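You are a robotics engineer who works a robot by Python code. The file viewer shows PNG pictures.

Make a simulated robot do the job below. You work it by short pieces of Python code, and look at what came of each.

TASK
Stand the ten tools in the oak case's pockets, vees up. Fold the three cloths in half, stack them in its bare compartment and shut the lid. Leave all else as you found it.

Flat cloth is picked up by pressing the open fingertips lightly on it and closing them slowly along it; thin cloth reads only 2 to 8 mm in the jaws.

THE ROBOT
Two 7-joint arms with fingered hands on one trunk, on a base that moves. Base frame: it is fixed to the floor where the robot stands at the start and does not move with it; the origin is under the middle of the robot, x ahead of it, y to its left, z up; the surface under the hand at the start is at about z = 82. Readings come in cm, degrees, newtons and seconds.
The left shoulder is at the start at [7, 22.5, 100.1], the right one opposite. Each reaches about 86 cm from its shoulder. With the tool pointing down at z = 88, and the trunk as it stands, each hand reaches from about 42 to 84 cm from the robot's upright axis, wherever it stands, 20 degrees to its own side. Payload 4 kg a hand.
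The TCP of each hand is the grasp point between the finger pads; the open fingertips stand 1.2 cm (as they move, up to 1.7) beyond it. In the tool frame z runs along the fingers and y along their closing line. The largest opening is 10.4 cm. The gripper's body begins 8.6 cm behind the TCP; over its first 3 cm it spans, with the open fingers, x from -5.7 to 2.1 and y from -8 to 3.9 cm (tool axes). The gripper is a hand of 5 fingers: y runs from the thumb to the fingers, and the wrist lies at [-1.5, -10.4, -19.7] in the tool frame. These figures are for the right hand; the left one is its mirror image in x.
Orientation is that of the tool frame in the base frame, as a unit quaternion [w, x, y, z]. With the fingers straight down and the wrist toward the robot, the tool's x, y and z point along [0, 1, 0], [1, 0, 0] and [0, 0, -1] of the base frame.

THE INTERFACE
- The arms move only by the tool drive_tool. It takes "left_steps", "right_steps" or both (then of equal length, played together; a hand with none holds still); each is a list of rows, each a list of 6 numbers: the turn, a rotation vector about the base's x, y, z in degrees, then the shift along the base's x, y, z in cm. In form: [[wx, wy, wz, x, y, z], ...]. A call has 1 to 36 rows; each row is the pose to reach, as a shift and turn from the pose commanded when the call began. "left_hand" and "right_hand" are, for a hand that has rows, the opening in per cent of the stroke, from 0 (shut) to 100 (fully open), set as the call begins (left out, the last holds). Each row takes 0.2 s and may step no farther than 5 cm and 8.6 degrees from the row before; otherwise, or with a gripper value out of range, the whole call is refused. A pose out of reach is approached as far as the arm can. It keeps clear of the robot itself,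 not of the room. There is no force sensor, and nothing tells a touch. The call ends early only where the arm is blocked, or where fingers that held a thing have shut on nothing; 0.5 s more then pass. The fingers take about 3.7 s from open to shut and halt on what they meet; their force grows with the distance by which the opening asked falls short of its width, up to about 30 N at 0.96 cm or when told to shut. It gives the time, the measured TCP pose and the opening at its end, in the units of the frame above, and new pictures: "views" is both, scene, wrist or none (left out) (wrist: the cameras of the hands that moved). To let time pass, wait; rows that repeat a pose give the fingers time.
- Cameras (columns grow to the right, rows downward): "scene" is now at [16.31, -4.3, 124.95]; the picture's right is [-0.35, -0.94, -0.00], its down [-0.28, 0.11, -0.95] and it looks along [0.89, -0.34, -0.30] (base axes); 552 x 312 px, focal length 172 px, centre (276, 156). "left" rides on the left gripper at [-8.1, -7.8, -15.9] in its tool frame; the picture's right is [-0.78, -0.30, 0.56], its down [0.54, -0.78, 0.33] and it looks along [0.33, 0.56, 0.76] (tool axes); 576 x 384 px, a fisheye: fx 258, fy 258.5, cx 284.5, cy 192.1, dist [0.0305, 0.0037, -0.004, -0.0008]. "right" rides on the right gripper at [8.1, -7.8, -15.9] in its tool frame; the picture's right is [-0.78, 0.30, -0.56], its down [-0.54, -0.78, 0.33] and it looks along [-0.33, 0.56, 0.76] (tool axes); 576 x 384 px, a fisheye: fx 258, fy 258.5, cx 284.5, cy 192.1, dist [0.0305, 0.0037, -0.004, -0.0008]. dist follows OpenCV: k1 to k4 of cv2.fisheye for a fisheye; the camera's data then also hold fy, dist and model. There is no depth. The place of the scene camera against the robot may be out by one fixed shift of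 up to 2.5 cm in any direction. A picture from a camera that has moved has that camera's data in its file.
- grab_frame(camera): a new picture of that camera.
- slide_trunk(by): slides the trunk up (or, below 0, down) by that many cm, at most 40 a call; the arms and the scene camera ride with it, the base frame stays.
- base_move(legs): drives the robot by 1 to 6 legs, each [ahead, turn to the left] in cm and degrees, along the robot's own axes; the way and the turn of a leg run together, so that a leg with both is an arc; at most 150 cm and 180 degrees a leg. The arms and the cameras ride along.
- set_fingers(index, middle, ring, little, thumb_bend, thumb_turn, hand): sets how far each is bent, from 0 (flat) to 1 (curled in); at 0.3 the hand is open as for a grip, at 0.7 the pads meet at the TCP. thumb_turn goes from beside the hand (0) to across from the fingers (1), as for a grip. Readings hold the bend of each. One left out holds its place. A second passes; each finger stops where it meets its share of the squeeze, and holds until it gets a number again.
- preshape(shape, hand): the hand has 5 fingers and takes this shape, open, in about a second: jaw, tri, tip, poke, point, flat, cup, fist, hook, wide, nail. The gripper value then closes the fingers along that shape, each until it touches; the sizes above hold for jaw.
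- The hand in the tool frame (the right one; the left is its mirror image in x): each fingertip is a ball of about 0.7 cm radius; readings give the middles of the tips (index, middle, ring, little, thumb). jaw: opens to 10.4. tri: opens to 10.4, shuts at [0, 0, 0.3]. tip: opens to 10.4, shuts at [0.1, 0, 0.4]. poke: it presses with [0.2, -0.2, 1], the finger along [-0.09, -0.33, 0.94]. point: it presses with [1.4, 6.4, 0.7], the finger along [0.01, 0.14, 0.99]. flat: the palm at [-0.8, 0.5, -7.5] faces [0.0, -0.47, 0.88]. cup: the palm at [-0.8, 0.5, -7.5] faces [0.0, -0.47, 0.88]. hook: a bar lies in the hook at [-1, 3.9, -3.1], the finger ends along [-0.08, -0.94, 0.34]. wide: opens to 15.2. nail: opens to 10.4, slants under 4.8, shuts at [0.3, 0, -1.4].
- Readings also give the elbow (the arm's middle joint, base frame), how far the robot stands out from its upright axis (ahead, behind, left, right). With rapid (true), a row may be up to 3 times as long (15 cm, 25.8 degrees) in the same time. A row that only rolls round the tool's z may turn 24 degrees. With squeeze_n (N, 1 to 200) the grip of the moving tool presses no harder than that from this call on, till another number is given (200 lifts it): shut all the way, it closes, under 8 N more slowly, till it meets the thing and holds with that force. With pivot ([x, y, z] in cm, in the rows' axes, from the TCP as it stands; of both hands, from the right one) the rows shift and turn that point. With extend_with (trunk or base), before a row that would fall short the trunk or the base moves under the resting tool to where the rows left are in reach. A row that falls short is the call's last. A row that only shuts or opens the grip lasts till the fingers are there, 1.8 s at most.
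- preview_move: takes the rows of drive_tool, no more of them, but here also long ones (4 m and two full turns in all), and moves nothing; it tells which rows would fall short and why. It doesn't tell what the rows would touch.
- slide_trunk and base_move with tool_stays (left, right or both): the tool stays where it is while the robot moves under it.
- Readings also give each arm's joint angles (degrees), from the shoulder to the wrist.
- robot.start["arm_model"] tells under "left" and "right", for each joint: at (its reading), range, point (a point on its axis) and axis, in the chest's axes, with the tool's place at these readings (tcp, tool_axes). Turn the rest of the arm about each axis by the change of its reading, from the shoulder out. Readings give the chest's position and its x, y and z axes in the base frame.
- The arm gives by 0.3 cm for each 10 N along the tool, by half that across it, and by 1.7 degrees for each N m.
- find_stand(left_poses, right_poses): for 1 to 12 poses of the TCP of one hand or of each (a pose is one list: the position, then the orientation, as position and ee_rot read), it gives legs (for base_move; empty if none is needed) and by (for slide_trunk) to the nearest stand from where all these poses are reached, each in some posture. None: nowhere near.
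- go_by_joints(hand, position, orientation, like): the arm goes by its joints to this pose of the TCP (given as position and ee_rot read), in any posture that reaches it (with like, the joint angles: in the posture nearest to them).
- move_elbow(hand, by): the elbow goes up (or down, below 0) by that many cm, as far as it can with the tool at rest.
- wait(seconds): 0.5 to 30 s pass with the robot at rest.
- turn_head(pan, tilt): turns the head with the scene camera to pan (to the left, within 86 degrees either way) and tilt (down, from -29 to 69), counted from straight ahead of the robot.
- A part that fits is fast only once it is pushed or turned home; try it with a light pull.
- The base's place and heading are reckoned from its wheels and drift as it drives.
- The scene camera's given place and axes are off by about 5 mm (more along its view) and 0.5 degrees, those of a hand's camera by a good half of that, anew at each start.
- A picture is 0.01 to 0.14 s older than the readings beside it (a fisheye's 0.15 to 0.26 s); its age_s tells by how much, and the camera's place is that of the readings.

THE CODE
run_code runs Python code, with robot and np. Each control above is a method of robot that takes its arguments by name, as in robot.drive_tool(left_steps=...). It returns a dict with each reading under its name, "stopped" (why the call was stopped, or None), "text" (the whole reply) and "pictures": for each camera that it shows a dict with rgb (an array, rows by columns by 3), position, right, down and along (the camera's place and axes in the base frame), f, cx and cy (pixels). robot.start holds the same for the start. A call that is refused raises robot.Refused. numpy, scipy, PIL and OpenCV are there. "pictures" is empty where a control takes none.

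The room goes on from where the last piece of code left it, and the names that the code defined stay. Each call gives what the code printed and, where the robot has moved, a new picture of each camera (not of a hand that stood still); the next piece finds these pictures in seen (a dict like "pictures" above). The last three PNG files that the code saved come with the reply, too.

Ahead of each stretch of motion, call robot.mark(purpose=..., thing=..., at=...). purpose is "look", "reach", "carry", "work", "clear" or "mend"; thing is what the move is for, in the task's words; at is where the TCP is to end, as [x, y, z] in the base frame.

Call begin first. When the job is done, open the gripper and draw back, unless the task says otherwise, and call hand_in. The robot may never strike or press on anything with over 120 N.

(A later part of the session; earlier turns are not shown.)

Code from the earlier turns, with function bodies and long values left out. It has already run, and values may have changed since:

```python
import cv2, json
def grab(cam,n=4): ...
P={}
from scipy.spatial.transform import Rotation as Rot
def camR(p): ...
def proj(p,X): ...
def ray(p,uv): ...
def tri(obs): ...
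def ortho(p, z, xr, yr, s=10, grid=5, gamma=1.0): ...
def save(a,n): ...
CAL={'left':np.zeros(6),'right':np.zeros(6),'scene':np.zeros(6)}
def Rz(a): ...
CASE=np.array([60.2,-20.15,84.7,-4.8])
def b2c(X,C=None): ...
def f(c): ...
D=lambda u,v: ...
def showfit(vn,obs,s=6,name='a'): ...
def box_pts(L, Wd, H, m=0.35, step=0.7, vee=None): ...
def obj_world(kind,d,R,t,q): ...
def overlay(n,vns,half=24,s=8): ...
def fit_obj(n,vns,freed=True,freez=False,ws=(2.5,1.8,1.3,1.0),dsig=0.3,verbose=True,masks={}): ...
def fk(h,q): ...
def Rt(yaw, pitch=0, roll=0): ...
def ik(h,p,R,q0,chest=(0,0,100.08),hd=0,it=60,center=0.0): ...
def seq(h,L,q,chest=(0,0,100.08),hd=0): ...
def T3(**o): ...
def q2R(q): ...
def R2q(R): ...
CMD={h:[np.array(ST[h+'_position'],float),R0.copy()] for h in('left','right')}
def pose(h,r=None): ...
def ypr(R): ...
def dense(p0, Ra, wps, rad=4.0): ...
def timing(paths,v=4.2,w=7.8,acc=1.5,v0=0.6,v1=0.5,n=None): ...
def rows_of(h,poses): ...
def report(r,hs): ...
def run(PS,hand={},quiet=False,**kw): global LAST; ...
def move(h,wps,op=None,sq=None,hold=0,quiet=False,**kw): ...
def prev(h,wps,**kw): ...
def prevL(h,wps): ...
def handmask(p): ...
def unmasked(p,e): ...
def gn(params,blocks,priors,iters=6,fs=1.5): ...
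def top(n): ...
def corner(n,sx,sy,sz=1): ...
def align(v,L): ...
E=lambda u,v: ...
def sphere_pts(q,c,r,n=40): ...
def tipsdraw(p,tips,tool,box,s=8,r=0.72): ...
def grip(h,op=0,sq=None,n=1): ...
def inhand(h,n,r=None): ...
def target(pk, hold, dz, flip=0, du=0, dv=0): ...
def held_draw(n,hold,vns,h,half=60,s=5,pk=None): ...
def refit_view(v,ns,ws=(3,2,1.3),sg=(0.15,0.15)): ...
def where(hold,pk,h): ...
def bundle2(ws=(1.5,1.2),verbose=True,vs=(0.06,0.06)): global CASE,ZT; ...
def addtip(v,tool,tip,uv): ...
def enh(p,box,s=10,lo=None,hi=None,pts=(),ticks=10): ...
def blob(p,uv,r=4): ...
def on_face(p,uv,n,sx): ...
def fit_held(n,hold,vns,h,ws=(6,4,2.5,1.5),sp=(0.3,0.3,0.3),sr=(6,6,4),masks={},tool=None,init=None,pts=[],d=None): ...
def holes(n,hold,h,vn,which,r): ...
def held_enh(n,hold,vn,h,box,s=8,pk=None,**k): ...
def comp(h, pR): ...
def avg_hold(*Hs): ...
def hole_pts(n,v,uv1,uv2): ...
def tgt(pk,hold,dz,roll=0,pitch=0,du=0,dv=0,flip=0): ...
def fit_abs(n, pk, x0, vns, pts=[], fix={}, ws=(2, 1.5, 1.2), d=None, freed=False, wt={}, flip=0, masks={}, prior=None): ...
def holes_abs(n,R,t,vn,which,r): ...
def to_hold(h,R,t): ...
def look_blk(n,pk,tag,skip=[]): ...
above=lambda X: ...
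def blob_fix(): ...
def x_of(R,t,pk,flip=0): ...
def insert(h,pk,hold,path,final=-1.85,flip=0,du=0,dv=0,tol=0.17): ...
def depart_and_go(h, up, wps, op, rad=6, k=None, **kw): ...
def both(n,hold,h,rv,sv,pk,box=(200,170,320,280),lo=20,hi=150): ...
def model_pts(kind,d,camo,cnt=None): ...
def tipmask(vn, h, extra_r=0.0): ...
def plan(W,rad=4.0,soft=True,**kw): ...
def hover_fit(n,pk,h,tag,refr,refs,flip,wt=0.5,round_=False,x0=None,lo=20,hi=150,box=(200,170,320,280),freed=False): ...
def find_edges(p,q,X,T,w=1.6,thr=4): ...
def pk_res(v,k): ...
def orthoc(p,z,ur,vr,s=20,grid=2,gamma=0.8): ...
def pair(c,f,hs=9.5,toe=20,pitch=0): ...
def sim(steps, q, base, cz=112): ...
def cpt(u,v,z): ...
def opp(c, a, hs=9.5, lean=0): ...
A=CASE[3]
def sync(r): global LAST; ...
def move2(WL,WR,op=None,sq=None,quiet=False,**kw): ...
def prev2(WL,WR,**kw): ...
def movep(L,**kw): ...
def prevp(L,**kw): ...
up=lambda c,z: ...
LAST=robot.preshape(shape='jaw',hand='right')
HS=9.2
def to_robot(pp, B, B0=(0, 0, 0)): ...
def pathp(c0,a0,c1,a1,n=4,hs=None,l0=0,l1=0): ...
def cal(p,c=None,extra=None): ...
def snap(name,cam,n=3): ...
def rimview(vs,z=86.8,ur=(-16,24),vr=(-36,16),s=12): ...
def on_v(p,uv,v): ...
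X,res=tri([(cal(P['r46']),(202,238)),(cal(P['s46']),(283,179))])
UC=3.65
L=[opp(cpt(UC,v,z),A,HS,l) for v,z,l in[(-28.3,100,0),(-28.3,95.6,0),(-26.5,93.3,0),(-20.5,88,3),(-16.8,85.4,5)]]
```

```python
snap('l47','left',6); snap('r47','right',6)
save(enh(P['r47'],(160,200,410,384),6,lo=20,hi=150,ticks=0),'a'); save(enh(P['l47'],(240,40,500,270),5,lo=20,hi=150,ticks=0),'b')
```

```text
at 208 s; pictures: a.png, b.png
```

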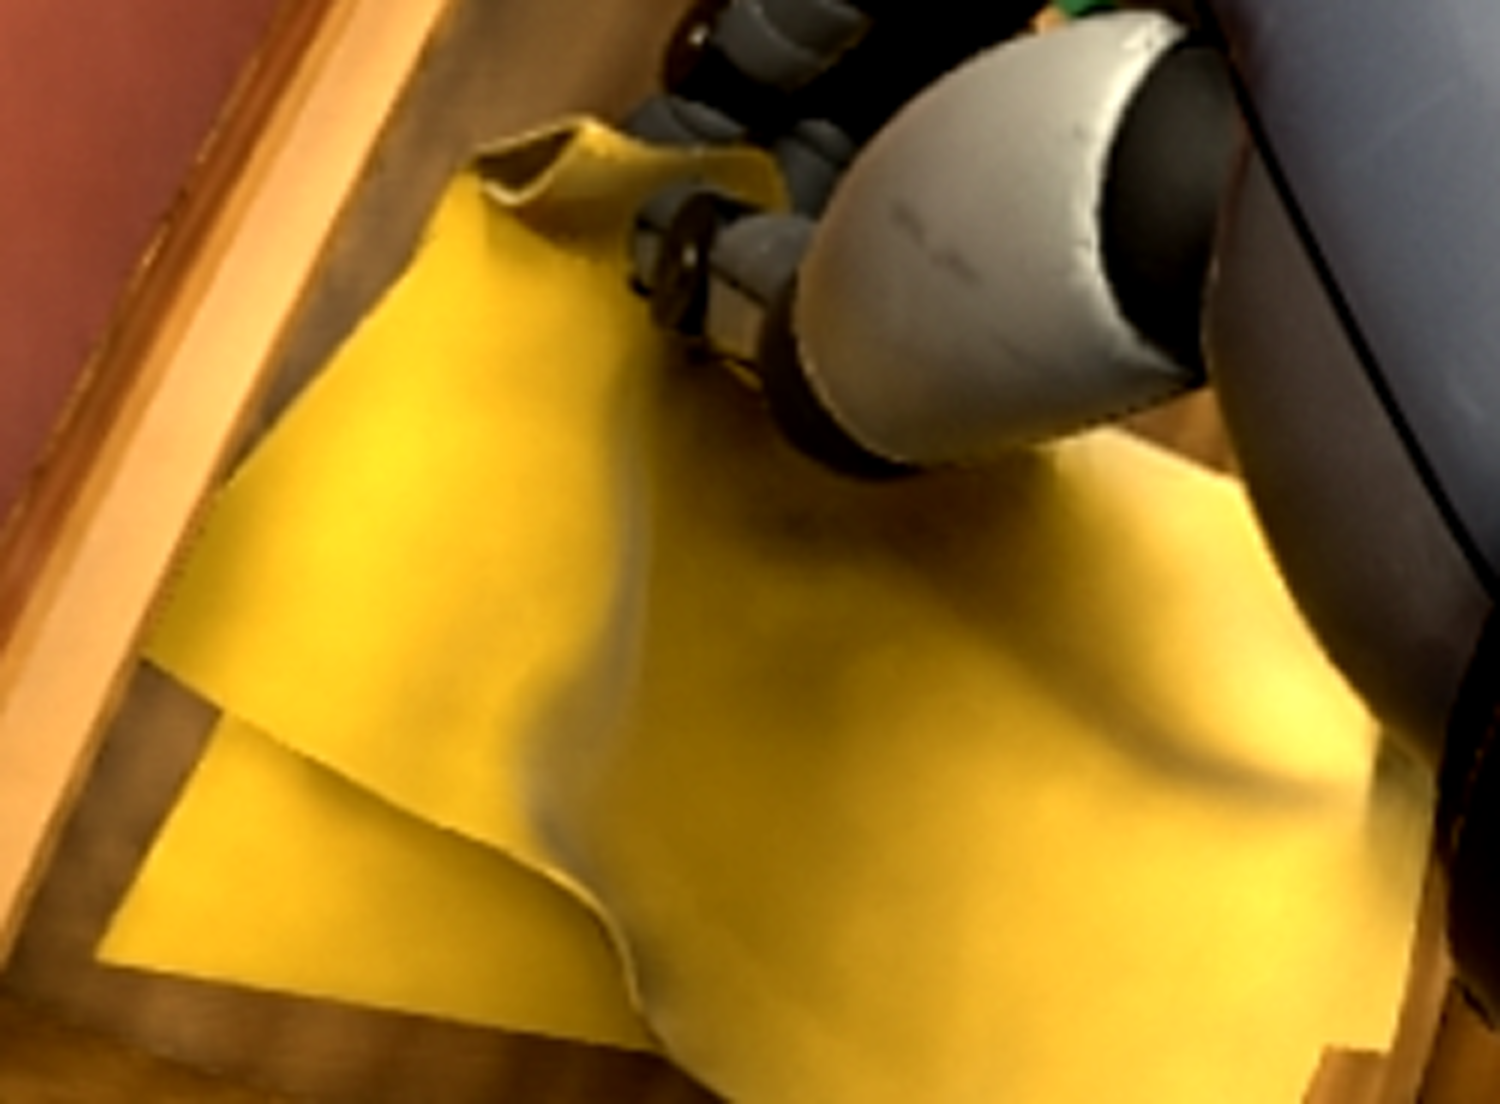

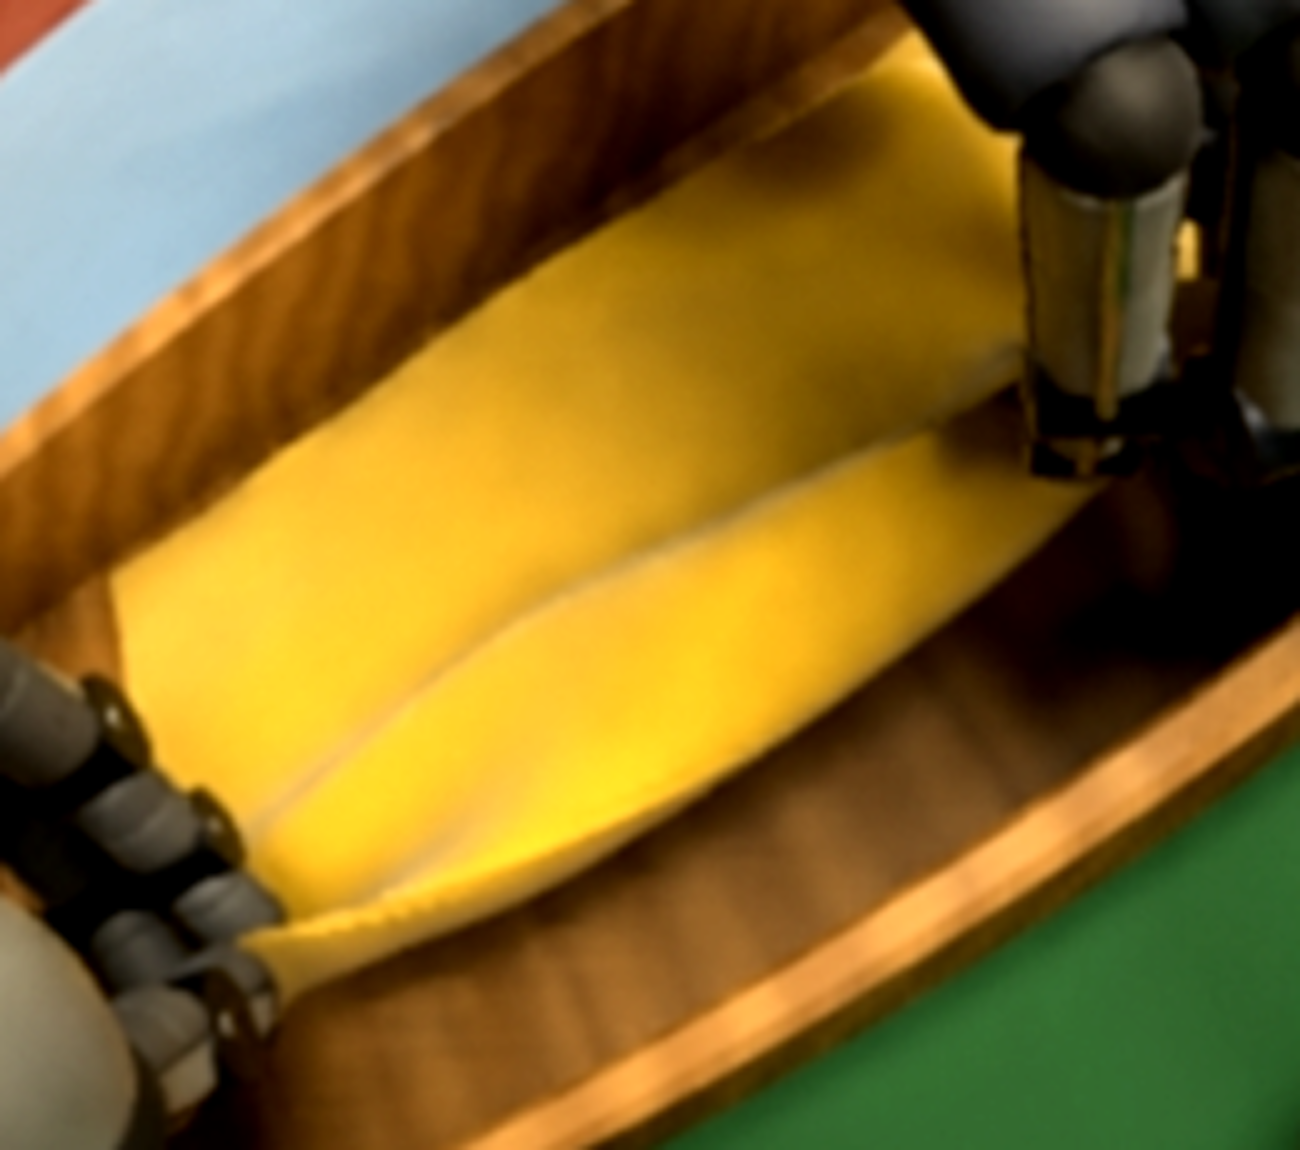

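```python
L=[opp(cpt(UC,-15.7,86.6),A,HS+0.15,15)]
r=movep(L,v=1.0,w=3.5)
robot.mark(purpose='clear',thing='yellow cloth',at=cpt(UC-HS,-16,98).round(1).tolist())
PS={h:[(CMD[h][0]+[0,0,dz],CMD[h][1]) for dz in(0,0,0.05,0.15,0.4,0.9)] for h in CMD}
r=run(PS,{'left':24,'right':24},squeeze_n=7)
L=[opp(cpt(UC-1,-17,93),A,HS,5),opp(cpt(UC-3,-17,97),A,HS,0)]
r=movep(L,v=2.5)
snap('l48','left',4); snap('r48','right',4); snap('s48','scene',3); P['s48']['extra']=P['s46']['extra'].copy()
save(rimview(['l48','r48','s48'],z=83.3,vr=(-36,-6),s=18),'a')
```

```text
left t 209.7 pos [ 71.65 -37.19  86.49] err [ 0.1  -0.13 -0.11] ypr [-94.6  15.   -0.1] open 0.51 q [ 71.  57. -81. 101.  96. -35. -22.] elb [68.2, 8.2, 105.9]
right t 209.7 pos [ 53.04 -35.79  86.59] err [ 0.13 -0.26 -0.01] ypr [ 85.2 -14.8   0.2] open 0.0 q [  94.   13. -101.   96.  109.  -64.  -47.] elb [30.7, -60.5, 113.8]
left t 212.0 pos [ 71.68 -37.16  87.44] err [ 0.13 -0.1  -0.06] ypr [-94.5  15.   -0.1] open 2.64 q [ 72.  58. -80. 101.  96. -36. -22.] elb [68.2, 8.29, 106.2]
right t 212.0 pos [ 53.14 -35.93  87.8 ] err [ 0.23 -0.4   0.3 ] ypr [ 84.8 -14.6  -0.5] open 2.84 q [  95.   13. -100.   96.  110.  -64.  -46.] elb [30.5, -60.7, 114.4]
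left t 214.2 pos [ 68.49 -38.24  96.88] err [ 0.19 -0.14 -0.12] ypr [-94.7   0.   -0.3] open 2.58 q [ 89.  49. -81. 102.  93. -61.  -3.] elb [69.9, 2.8, 112.2]
right t 214.2 pos [ 50.14 -36.66  96.96] err [ 0.18 -0.06 -0.04] ypr [85.4  0.1  0.1] open 2.67 q [ 95.  25. -89. 101. 124. -68. -53.] elb [25.1, -64.5, 115.1]
at 214 s; pictures: scene, right, left, a.png
```

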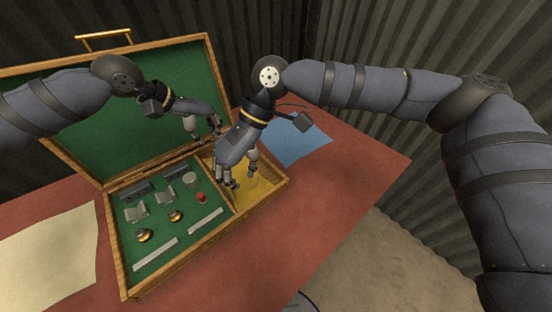

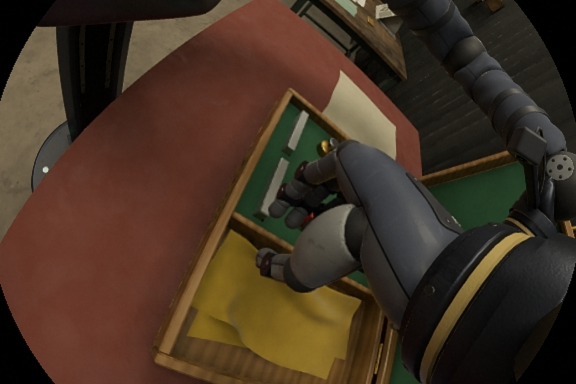

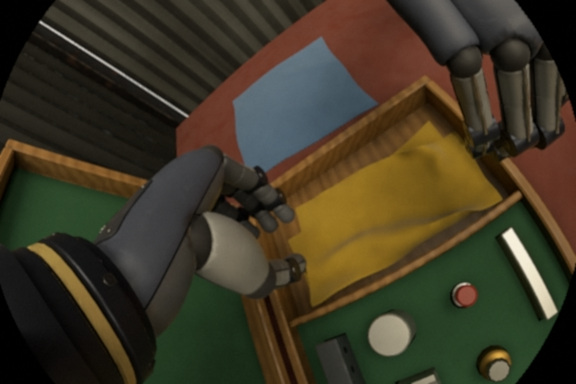

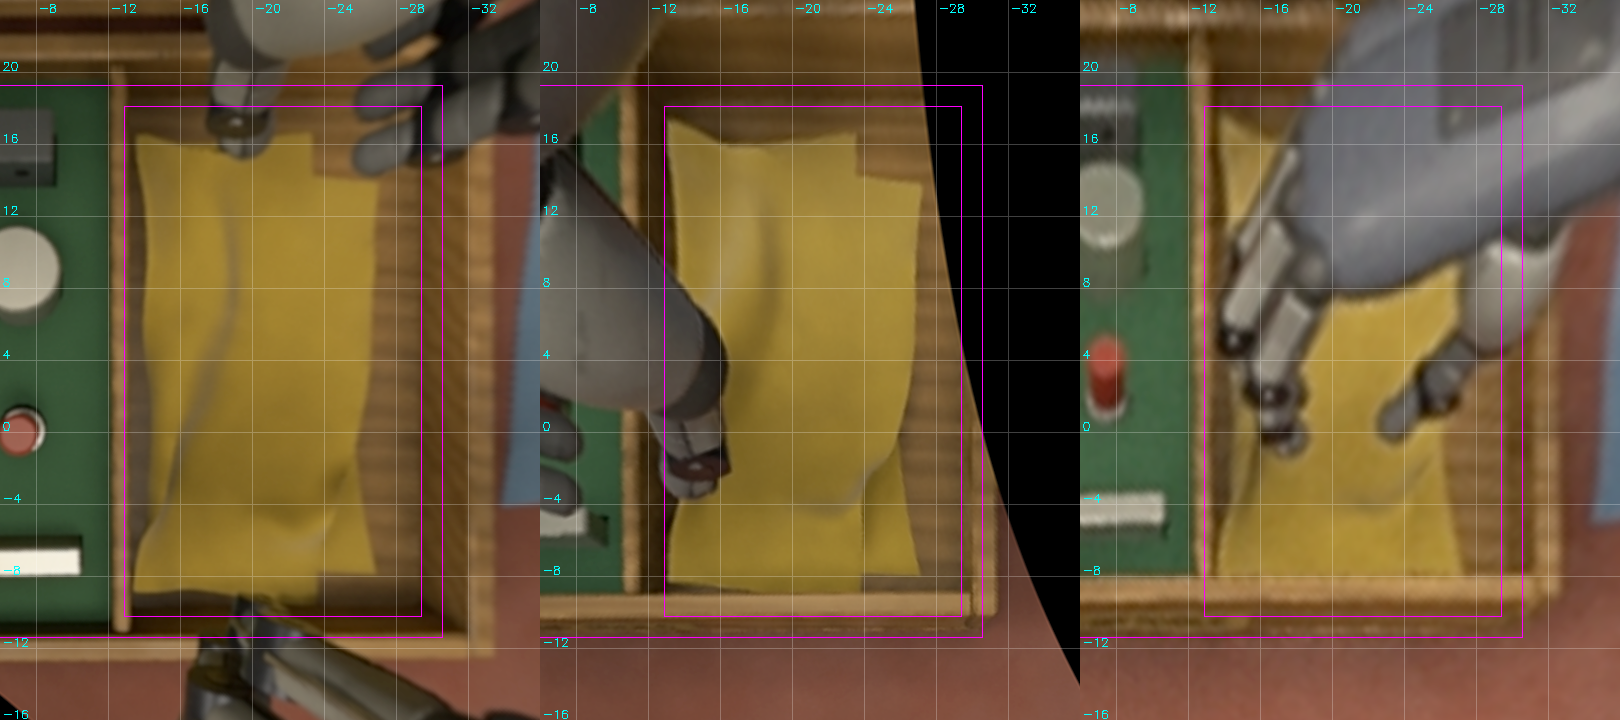

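```python
save(np.hstack([ortho(cal(P[v]),82.15,(28,62),(-2,26),s=22,grid=2,gamma=0.8) for v in('l44','r44')]),'a')
save(np.hstack([enh(P['l48'],(270,90,530,330),3.5,lo=20,hi=150,ticks=0),enh(P['r48'],(160,144,420,384),3.5,lo=20,hi=150,ticks=0)]),'b')
```

```text
at 214 s; pictures: a.png, b.png
```

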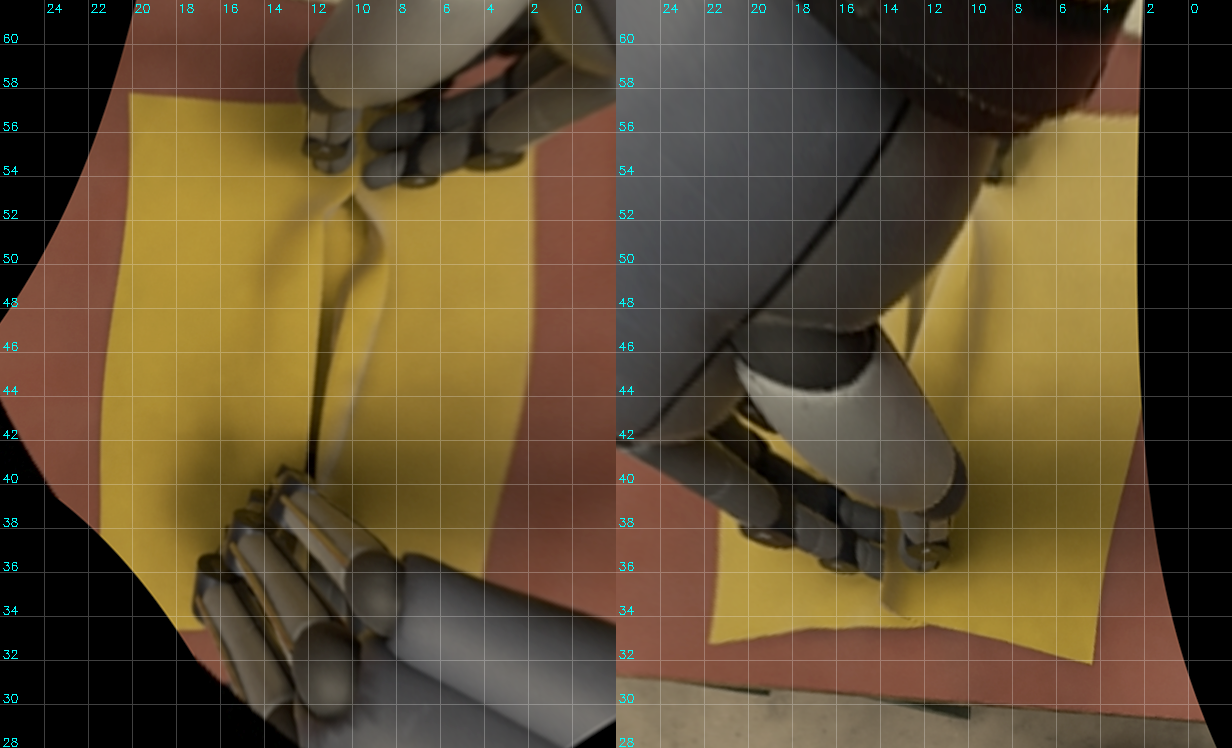

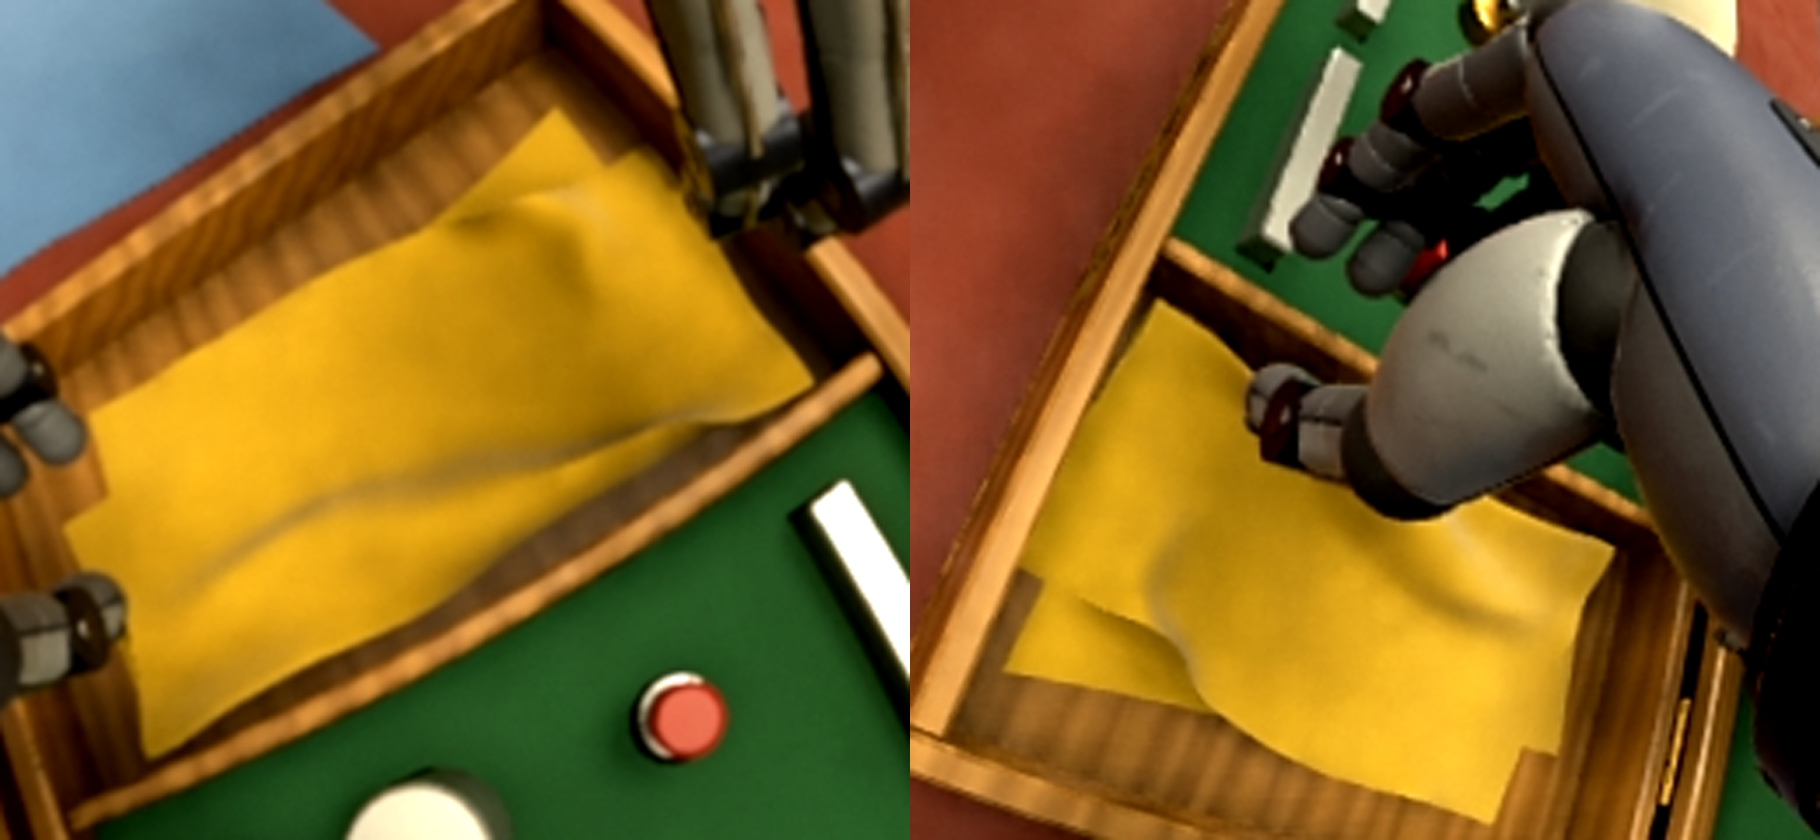

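```python
robot.mark(purpose='mend',thing='yellow cloth',at=cpt(-8.8,-26,84.1).round(1).tolist())
LAST=robot.preshape(shape='poke',hand='right'); print(LAST['right_fingertips'])
tip=np.array(LAST['right_fingertips'][0]); Rp=Rt(A+35)
def tipat(u,v,z,R=None): R=Rp if R is None else R; return (cpt(u,v,z)-R@tip,R)   # z of the ball's middle
r=move('right',[tipat(-8.2,-22.6,91),tipat(-8.75,-22.6,86.2)],v=3)
snap('l49','left',3); snap('r49','right',3)
save(rimview(['l49','r49'],z=83.3,vr=(-34,-10),ur=(-14,20),s=24),'a')
```

```text
[[0.12, 0.44, 0.41], [-0.94, -0.29, -4.52], [-2.43, -0.66, -4.79], [-3.8, -0.81, -5.46], [1.12, 0.14, -3.79]]
right t 218.6 pos [ 49.11 -42.57  86.51] err [ 0.12 -0.08 -0.1 ] ypr [30.4 -0.   0. ] open 0.0 q [  99.   38. -111.  121.   76.  -37.   19.] elb [17.6, -67.6, 115.5]
at 219 s; pictures: scene, right, a.png
```

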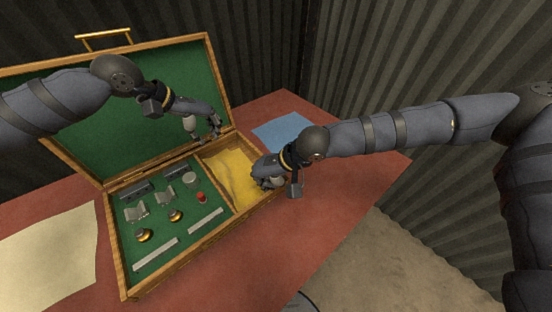

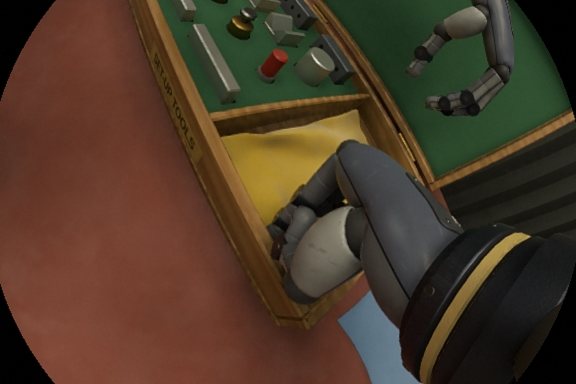

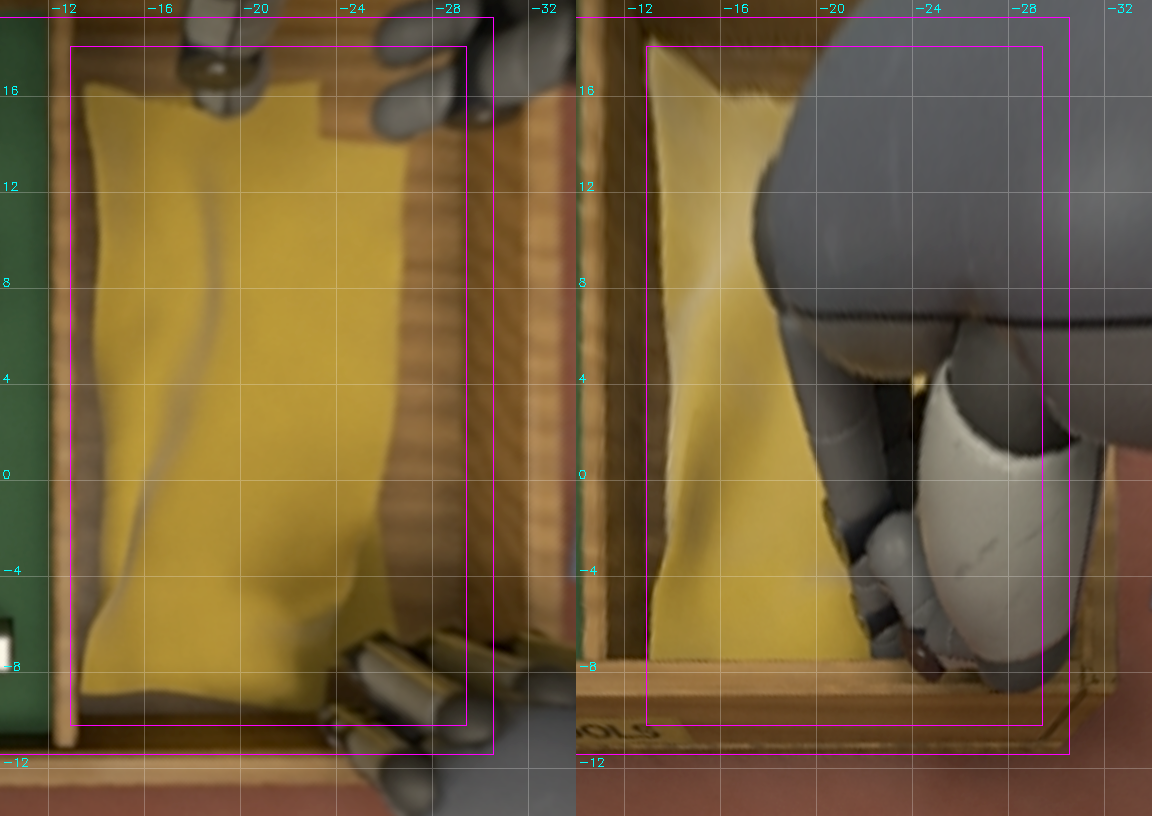

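```python
Rp=Rt(A+35,-10)
r=move('right',[comp('right',tipat(-8.8,-22.7,84.6)),comp('right',tipat(-8.8,-22.7,83.62))],v=0.8,w=3,rad=0.3)
e=pose('right')[0]-CMD['right'][0]; print(LAST['right_fingertips'][0])
snap('l50','left',2); save(enh(P['l50'],(380,80,530,230),5,lo=15,hi=150,ticks=0),'a')
```

```text
right t 220.2 pos [ 49.14 -42.49  84.8 ] err [ 0.26 -0.03  0.6 ] ypr [30.3 -9.9 -0.3] open 0.0 q [ 100.   31. -112.  116.   81.  -45.   18.] elb [21.5, -66.1, 116.2]
[0.23, 0.08, 0.24]
at 220 s; pictures: scene, right, a.png
```

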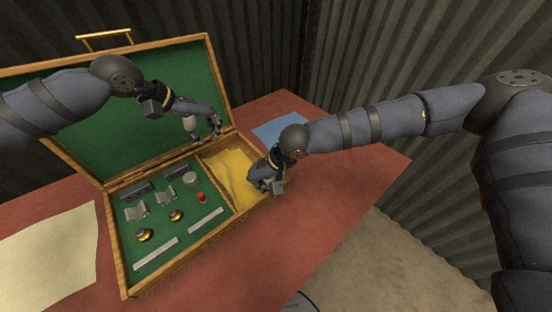

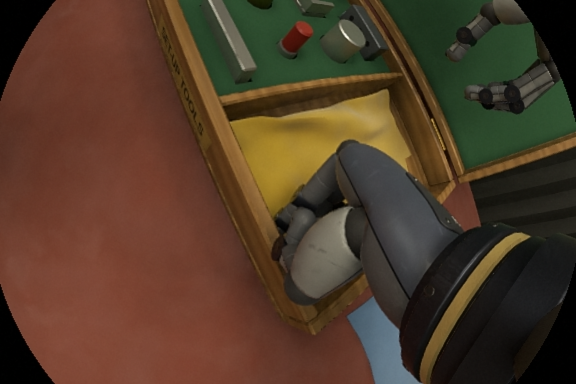

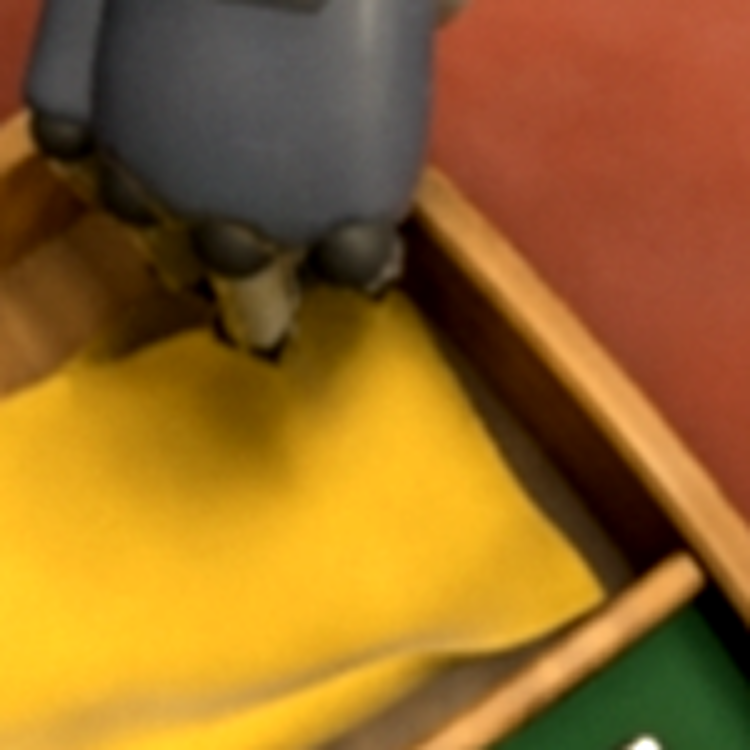

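```python
tip=np.array([0.23,0.08,0.28]); Rp=Rt(A+35,-26)
r=move('right',[tipat(-8.75,-22.7,85.0,Rt(A+35,-13)),tipat(-8.75,-22.7,84.9),tipat(-8.85,-22.7,83.65)],v=0.9,w=4.5,rad=0.3)
print(LAST['right_fingertips'][0]); t,R=pose('right'); X=t+R@np.array(LAST['right_fingertips'][0]); print(b2c(X).round(2),X[2])
snap('l50','left',2); save(enh(P['l50'],(380,80,530,230),5,lo=15,hi=150,ticks=0),'a')
```

```text
right t 222.0 pos [ 49.69 -42.47  84.11] err [ 0.33 -0.04  0.17] ypr [ 30.3 -25.9   0.3] open 0.0 q [ 101.   19. -113.  105.   93.  -58.   14.] elb [27.4, -62.7, 117.5]
[0.29, 0.02, 0.27]
[ -8.59 -22.69  -1.05] 83.85985204894519
at 222 s; pictures: scene, right, a.png
```

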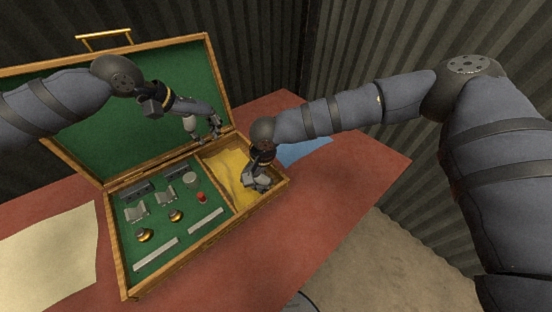

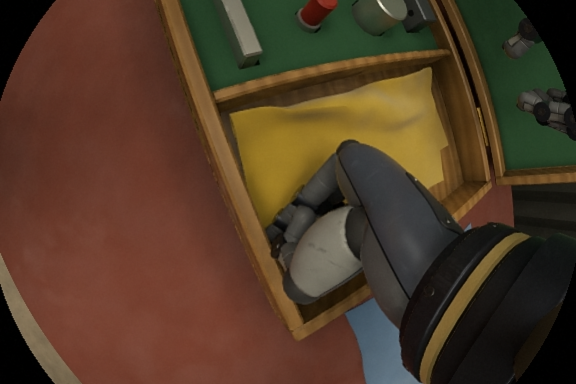

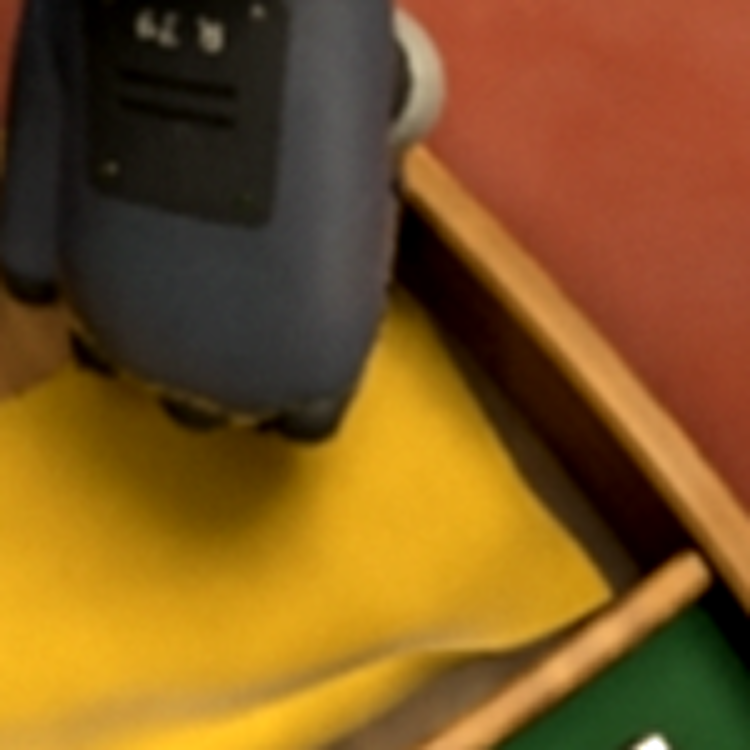

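```python
r=move('right',[tipat(-8.7,-22.9,83.62),tipat(-8.6,-26.3,83.62)],v=0.6,rad=0.1)
r=move('right',[tipat(-8.3,-26.3,86),tipat(-9,-25,93,Rt(A+60,-10))],v=2.5,rad=1.5)
snap('l51','left',3); snap('r51','right',3)
save(rimview(['l51','r51'],z=83.3,vr=(-34,-10),ur=(-14,20),s=24),'a')
```

```text
right t 224.3 pos [ 49.51 -45.97  84.07] err [0.19 0.06 0.16] ypr [ 30.4 -25.7   0.3] open 0.0 q [ 101.   23. -114.  103.   95.  -58.    8.] elb [25.5, -63.9, 117.4]
right t 226.0 pos [ 49.14 -44.81  93.15] err [ 0.11 -0.12 -0.14] ypr [ 55.2 -10.2  -0.2] open 0.0 q [ 102.   34. -101.  108.  109.  -59.  -25.] elb [19.7, -66.6, 117.7]
at 226 s; pictures: scene, right, a.png
```

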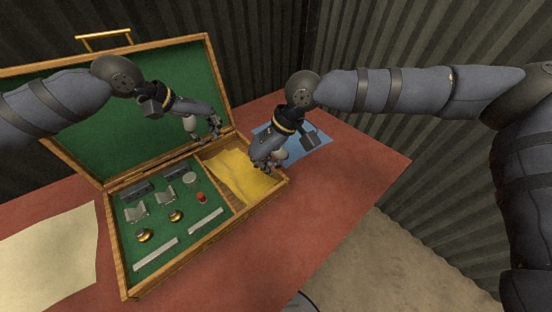

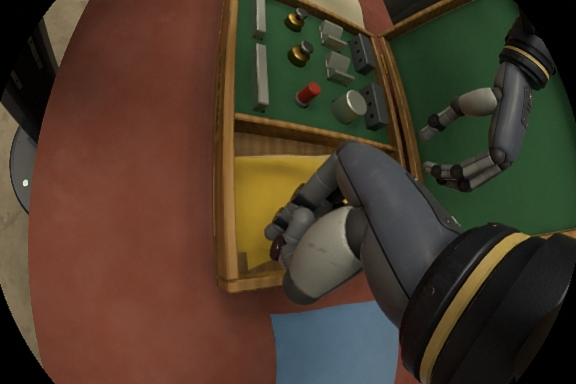

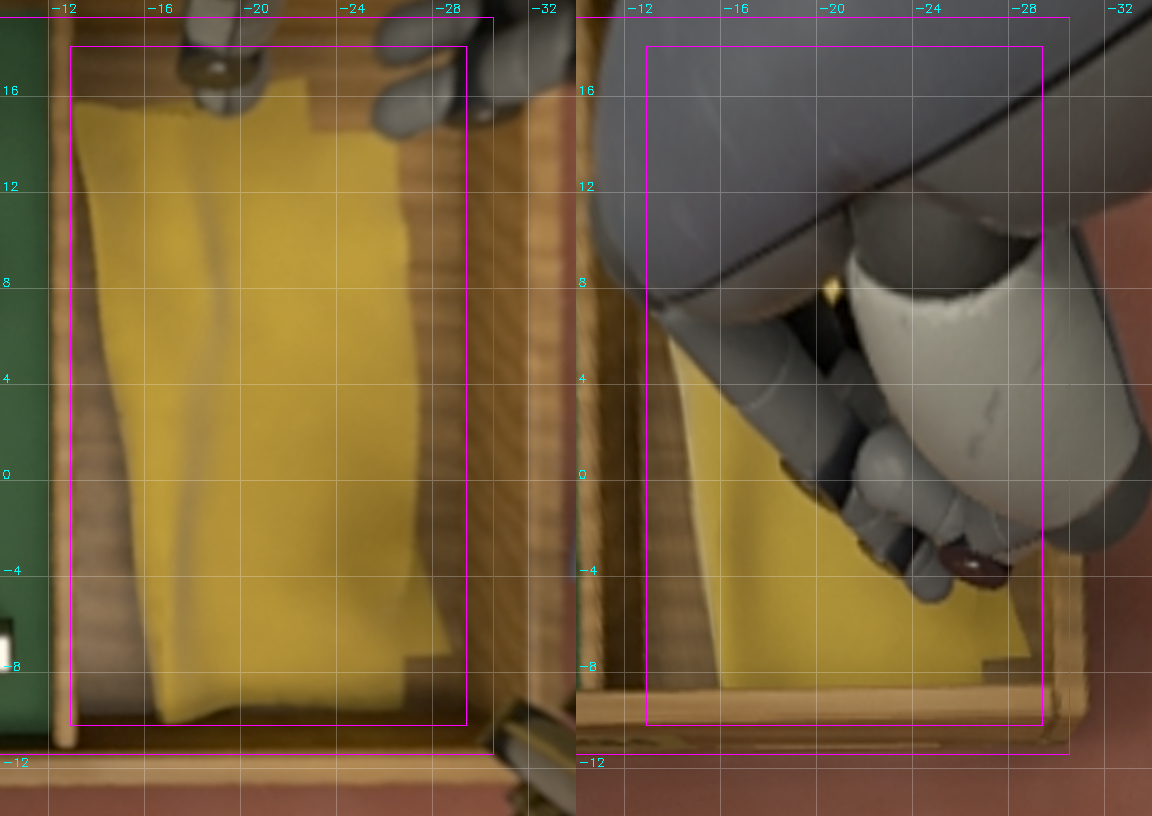

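```python
robot.mark(purpose='mend',thing='yellow cloth',at=cpt(13.6,-25,84.1).round(1).tolist())
LAST=robot.preshape(shape='tip',hand='left')
pa=np.array([15.85,-21.3]); pb=np.array([13.1,-25.7]); mid=(pa+pb)/2; yw=np.degrees(np.arctan2(*(pb-pa)[::-1]))+A
for ro in(20,-20): print(ro,b2c(cpt(*mid,84)+Rt(yw,0,ro)@np.array([1.5,-10.4,-19.7])).round(1))
ro=20 if b2c(cpt(*mid,84)+Rt(yw,0,20)@np.array([1.5,-10.4,-19.7]))[0]<18 else -20
Rk=Rt(yw,0,ro); W=[(cpt(mid[0]-1,mid[1],91),Rk),(cpt(*mid,86),Rk)]
if 'every row is in reach' in prev('left',W):
    r=move('left',W,op=36,v=2.5,w=6); print(r['left_fingertips'])
snap('l52','left',3); snap('r52','right',3)
t,R=pose('left'); tp=[t+R@np.array(LAST['left_fingertips'][i]) for i in(0,4)]; print([np.r_[b2c(x)[:2],x[2]].round(2) for x in tp])
q=cal(P['l52']); save(enh(P['l52'],(230,150,420,330),5,lo=10,hi=150,pts=[[proj(q,np.r_[x[:2],83.2]) for x in tp]],ticks=0),'a')
```

```text
20 [ 15.5 -11.9  18.1]
-20 [ 26.9 -19.   17.1]
10 every row is in reach
left fingertips at the last pose, as now bent (base frame): [[69.1, -49.8, 85.7], [72.3, -44.3, 90.4], [73.4, -44.8, 91.8], [74.2, -45.3, 92.7], [76.1, -40.4, 85.7]]
left t 230.0 pos [ 72.54 -45.05  85.91] err [ 0.16 -0.1  -0.09] ypr [-126.6   -0.    19.9] open 3.86 q [ 76.  38. -82.  84.  95. -50. -55.] elb [69.4, -2.9, 106.0]
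[[0.03, 2.56, 0.37], [0.91, -0.41, -4.73], [2.44, -0.74, -5.48], [3.52, -0.77, -6.21], [0.03, -2.67, 0.32]]
[array([ 13.42, -25.84,  85.57]), array([ 16.17, -21.39,  85.62])]
at 230 s; pictures: scene, left, a.png
```

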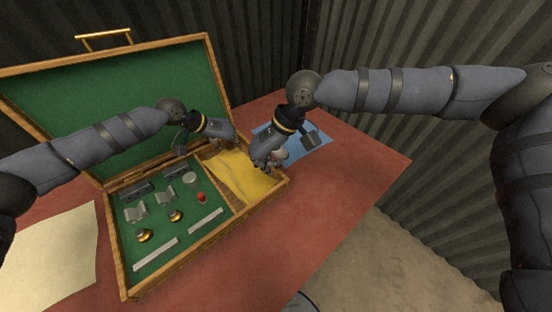

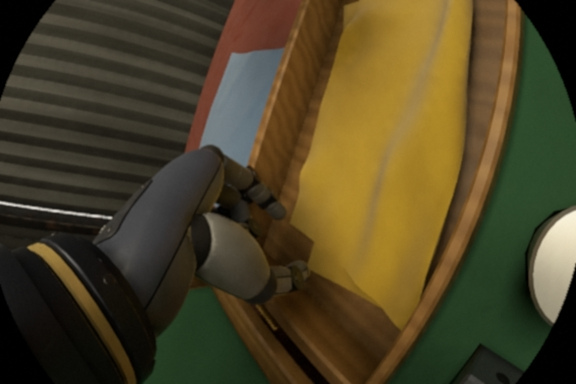

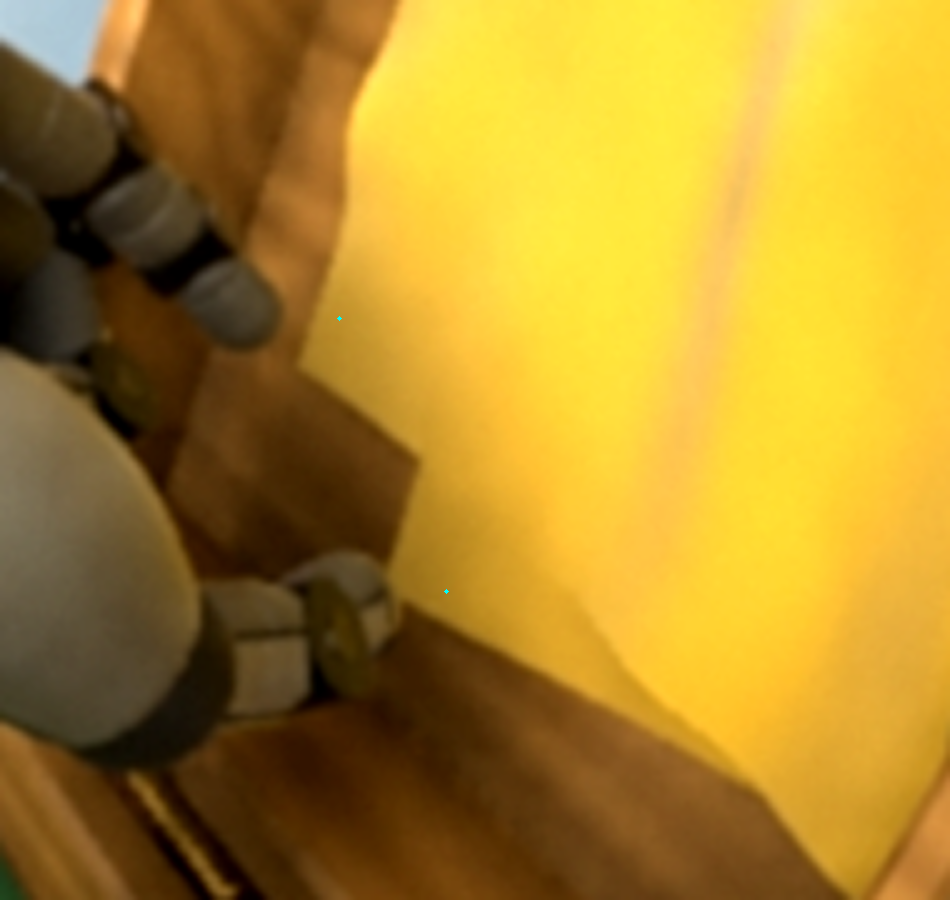

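```python
m2=mid+[-0.2,0.2]
r=move('left',[(cpt(*m2,83.98),Rk)],v=0.8)
d=(pb-pa)/np.linalg.norm(pb-pa)
PS={'left':[(cpt(*(m2+d*1.2*s),83.98),Rk) for s in np.linspace(0.12,1,9)]}
r=run(PS,{'left':4},squeeze_n=7.9); print(r['left_fingertips'])
snap('l53','left',2); save(enh(P['l53'],(230,150,420,330),4,lo=10,hi=190,ticks=0),'a')
```

```text
left t 231.0 pos [ 72.36 -44.88  84.31] err [ 0.16 -0.14  0.33] ypr [-126.6    0.2   20.2] open 3.88 q [ 74.  38. -82.  84.  94. -48. -56.] elb [69.3, -2.7, 105.1]
left t 233.2 pos [ 71.77 -45.73  84.23] err [ 0.29 -0.03  0.25] ypr [-126.6    0.    20.1] open 1.16 q [ 74.  37. -82.  84.  93. -48. -54.] elb [69.2, -3.5, 105.1]
[[-0.17, 0.62, 0.1], [0.78, -0.2, -5.89], [2.52, -0.52, -6.48], [3.76, -0.59, -7.06], [0.0, -0.92, 0.07]]
at 233 s; pictures: scene, left, a.png
```

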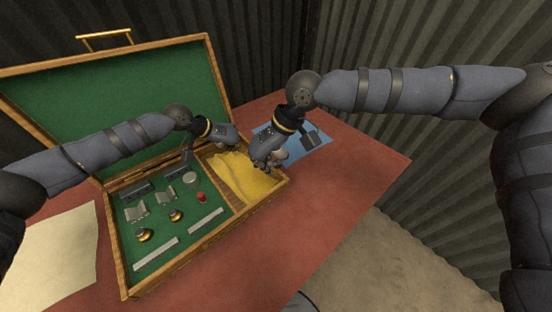

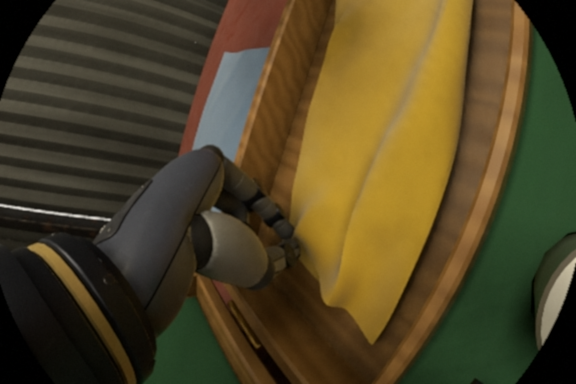

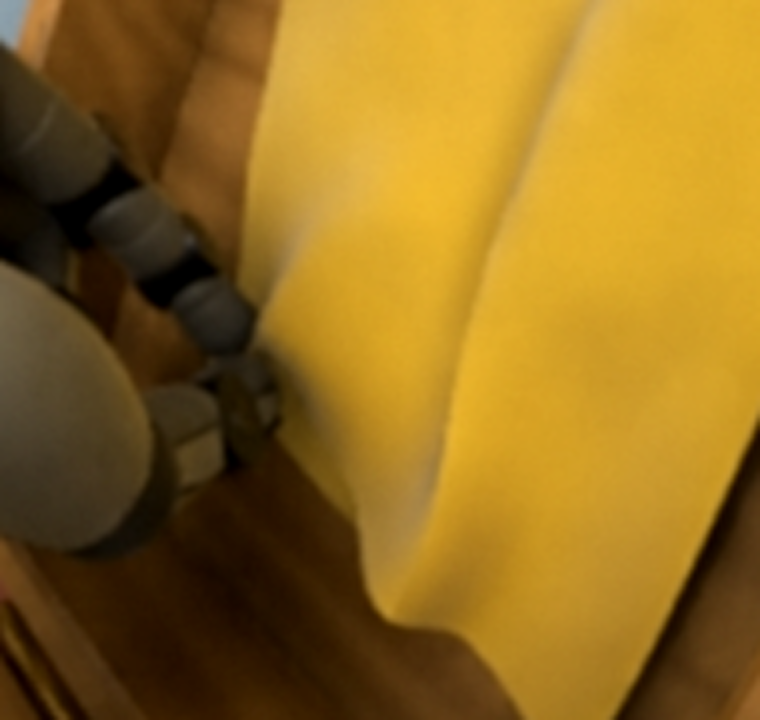

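```python
robot.mark(purpose='clear',thing='yellow cloth',at=cpt(10,-18,97).round(1).tolist())
p0,Ra=CMD['left']
r=run({'left':[(p0+[0,0,dz],Ra) for dz in(0.45,0.6,0.7,0.9,1.5)]},{'left':17})
r=move('left',[(p0+[0,0,6],Ra),(cpt(10,-17,97),Rt(A-90))],v=3)
snap('l54','left',3); snap('r54','right',3); snap('s54','scene',3); P['s54']['extra']=P['s46']['extra'].copy()
save(rimview(['l54','s54'],z=83.3,vr=(-34,-10),ur=(-14,20),s=22),'a')
```

```text
left t 234.6 pos [ 71.61 -45.78  85.36] err [ 0.13 -0.08 -0.12] ypr [-126.6   -0.    19.9] open 1.8 q [ 77.  37. -83.  85.  94. -49. -53.] elb [69.4, -3.5, 105.9]
left t 236.8 pos [ 68.62 -38.2   96.87] err [ 0.17 -0.09 -0.13] ypr [-94.7  -0.1  -0.2] open 1.8 q [ 90.  49. -81. 101.  94. -61.  -4.] elb [69.9, 2.7, 112.2]
at 237 s; pictures: scene, left, a.png
```

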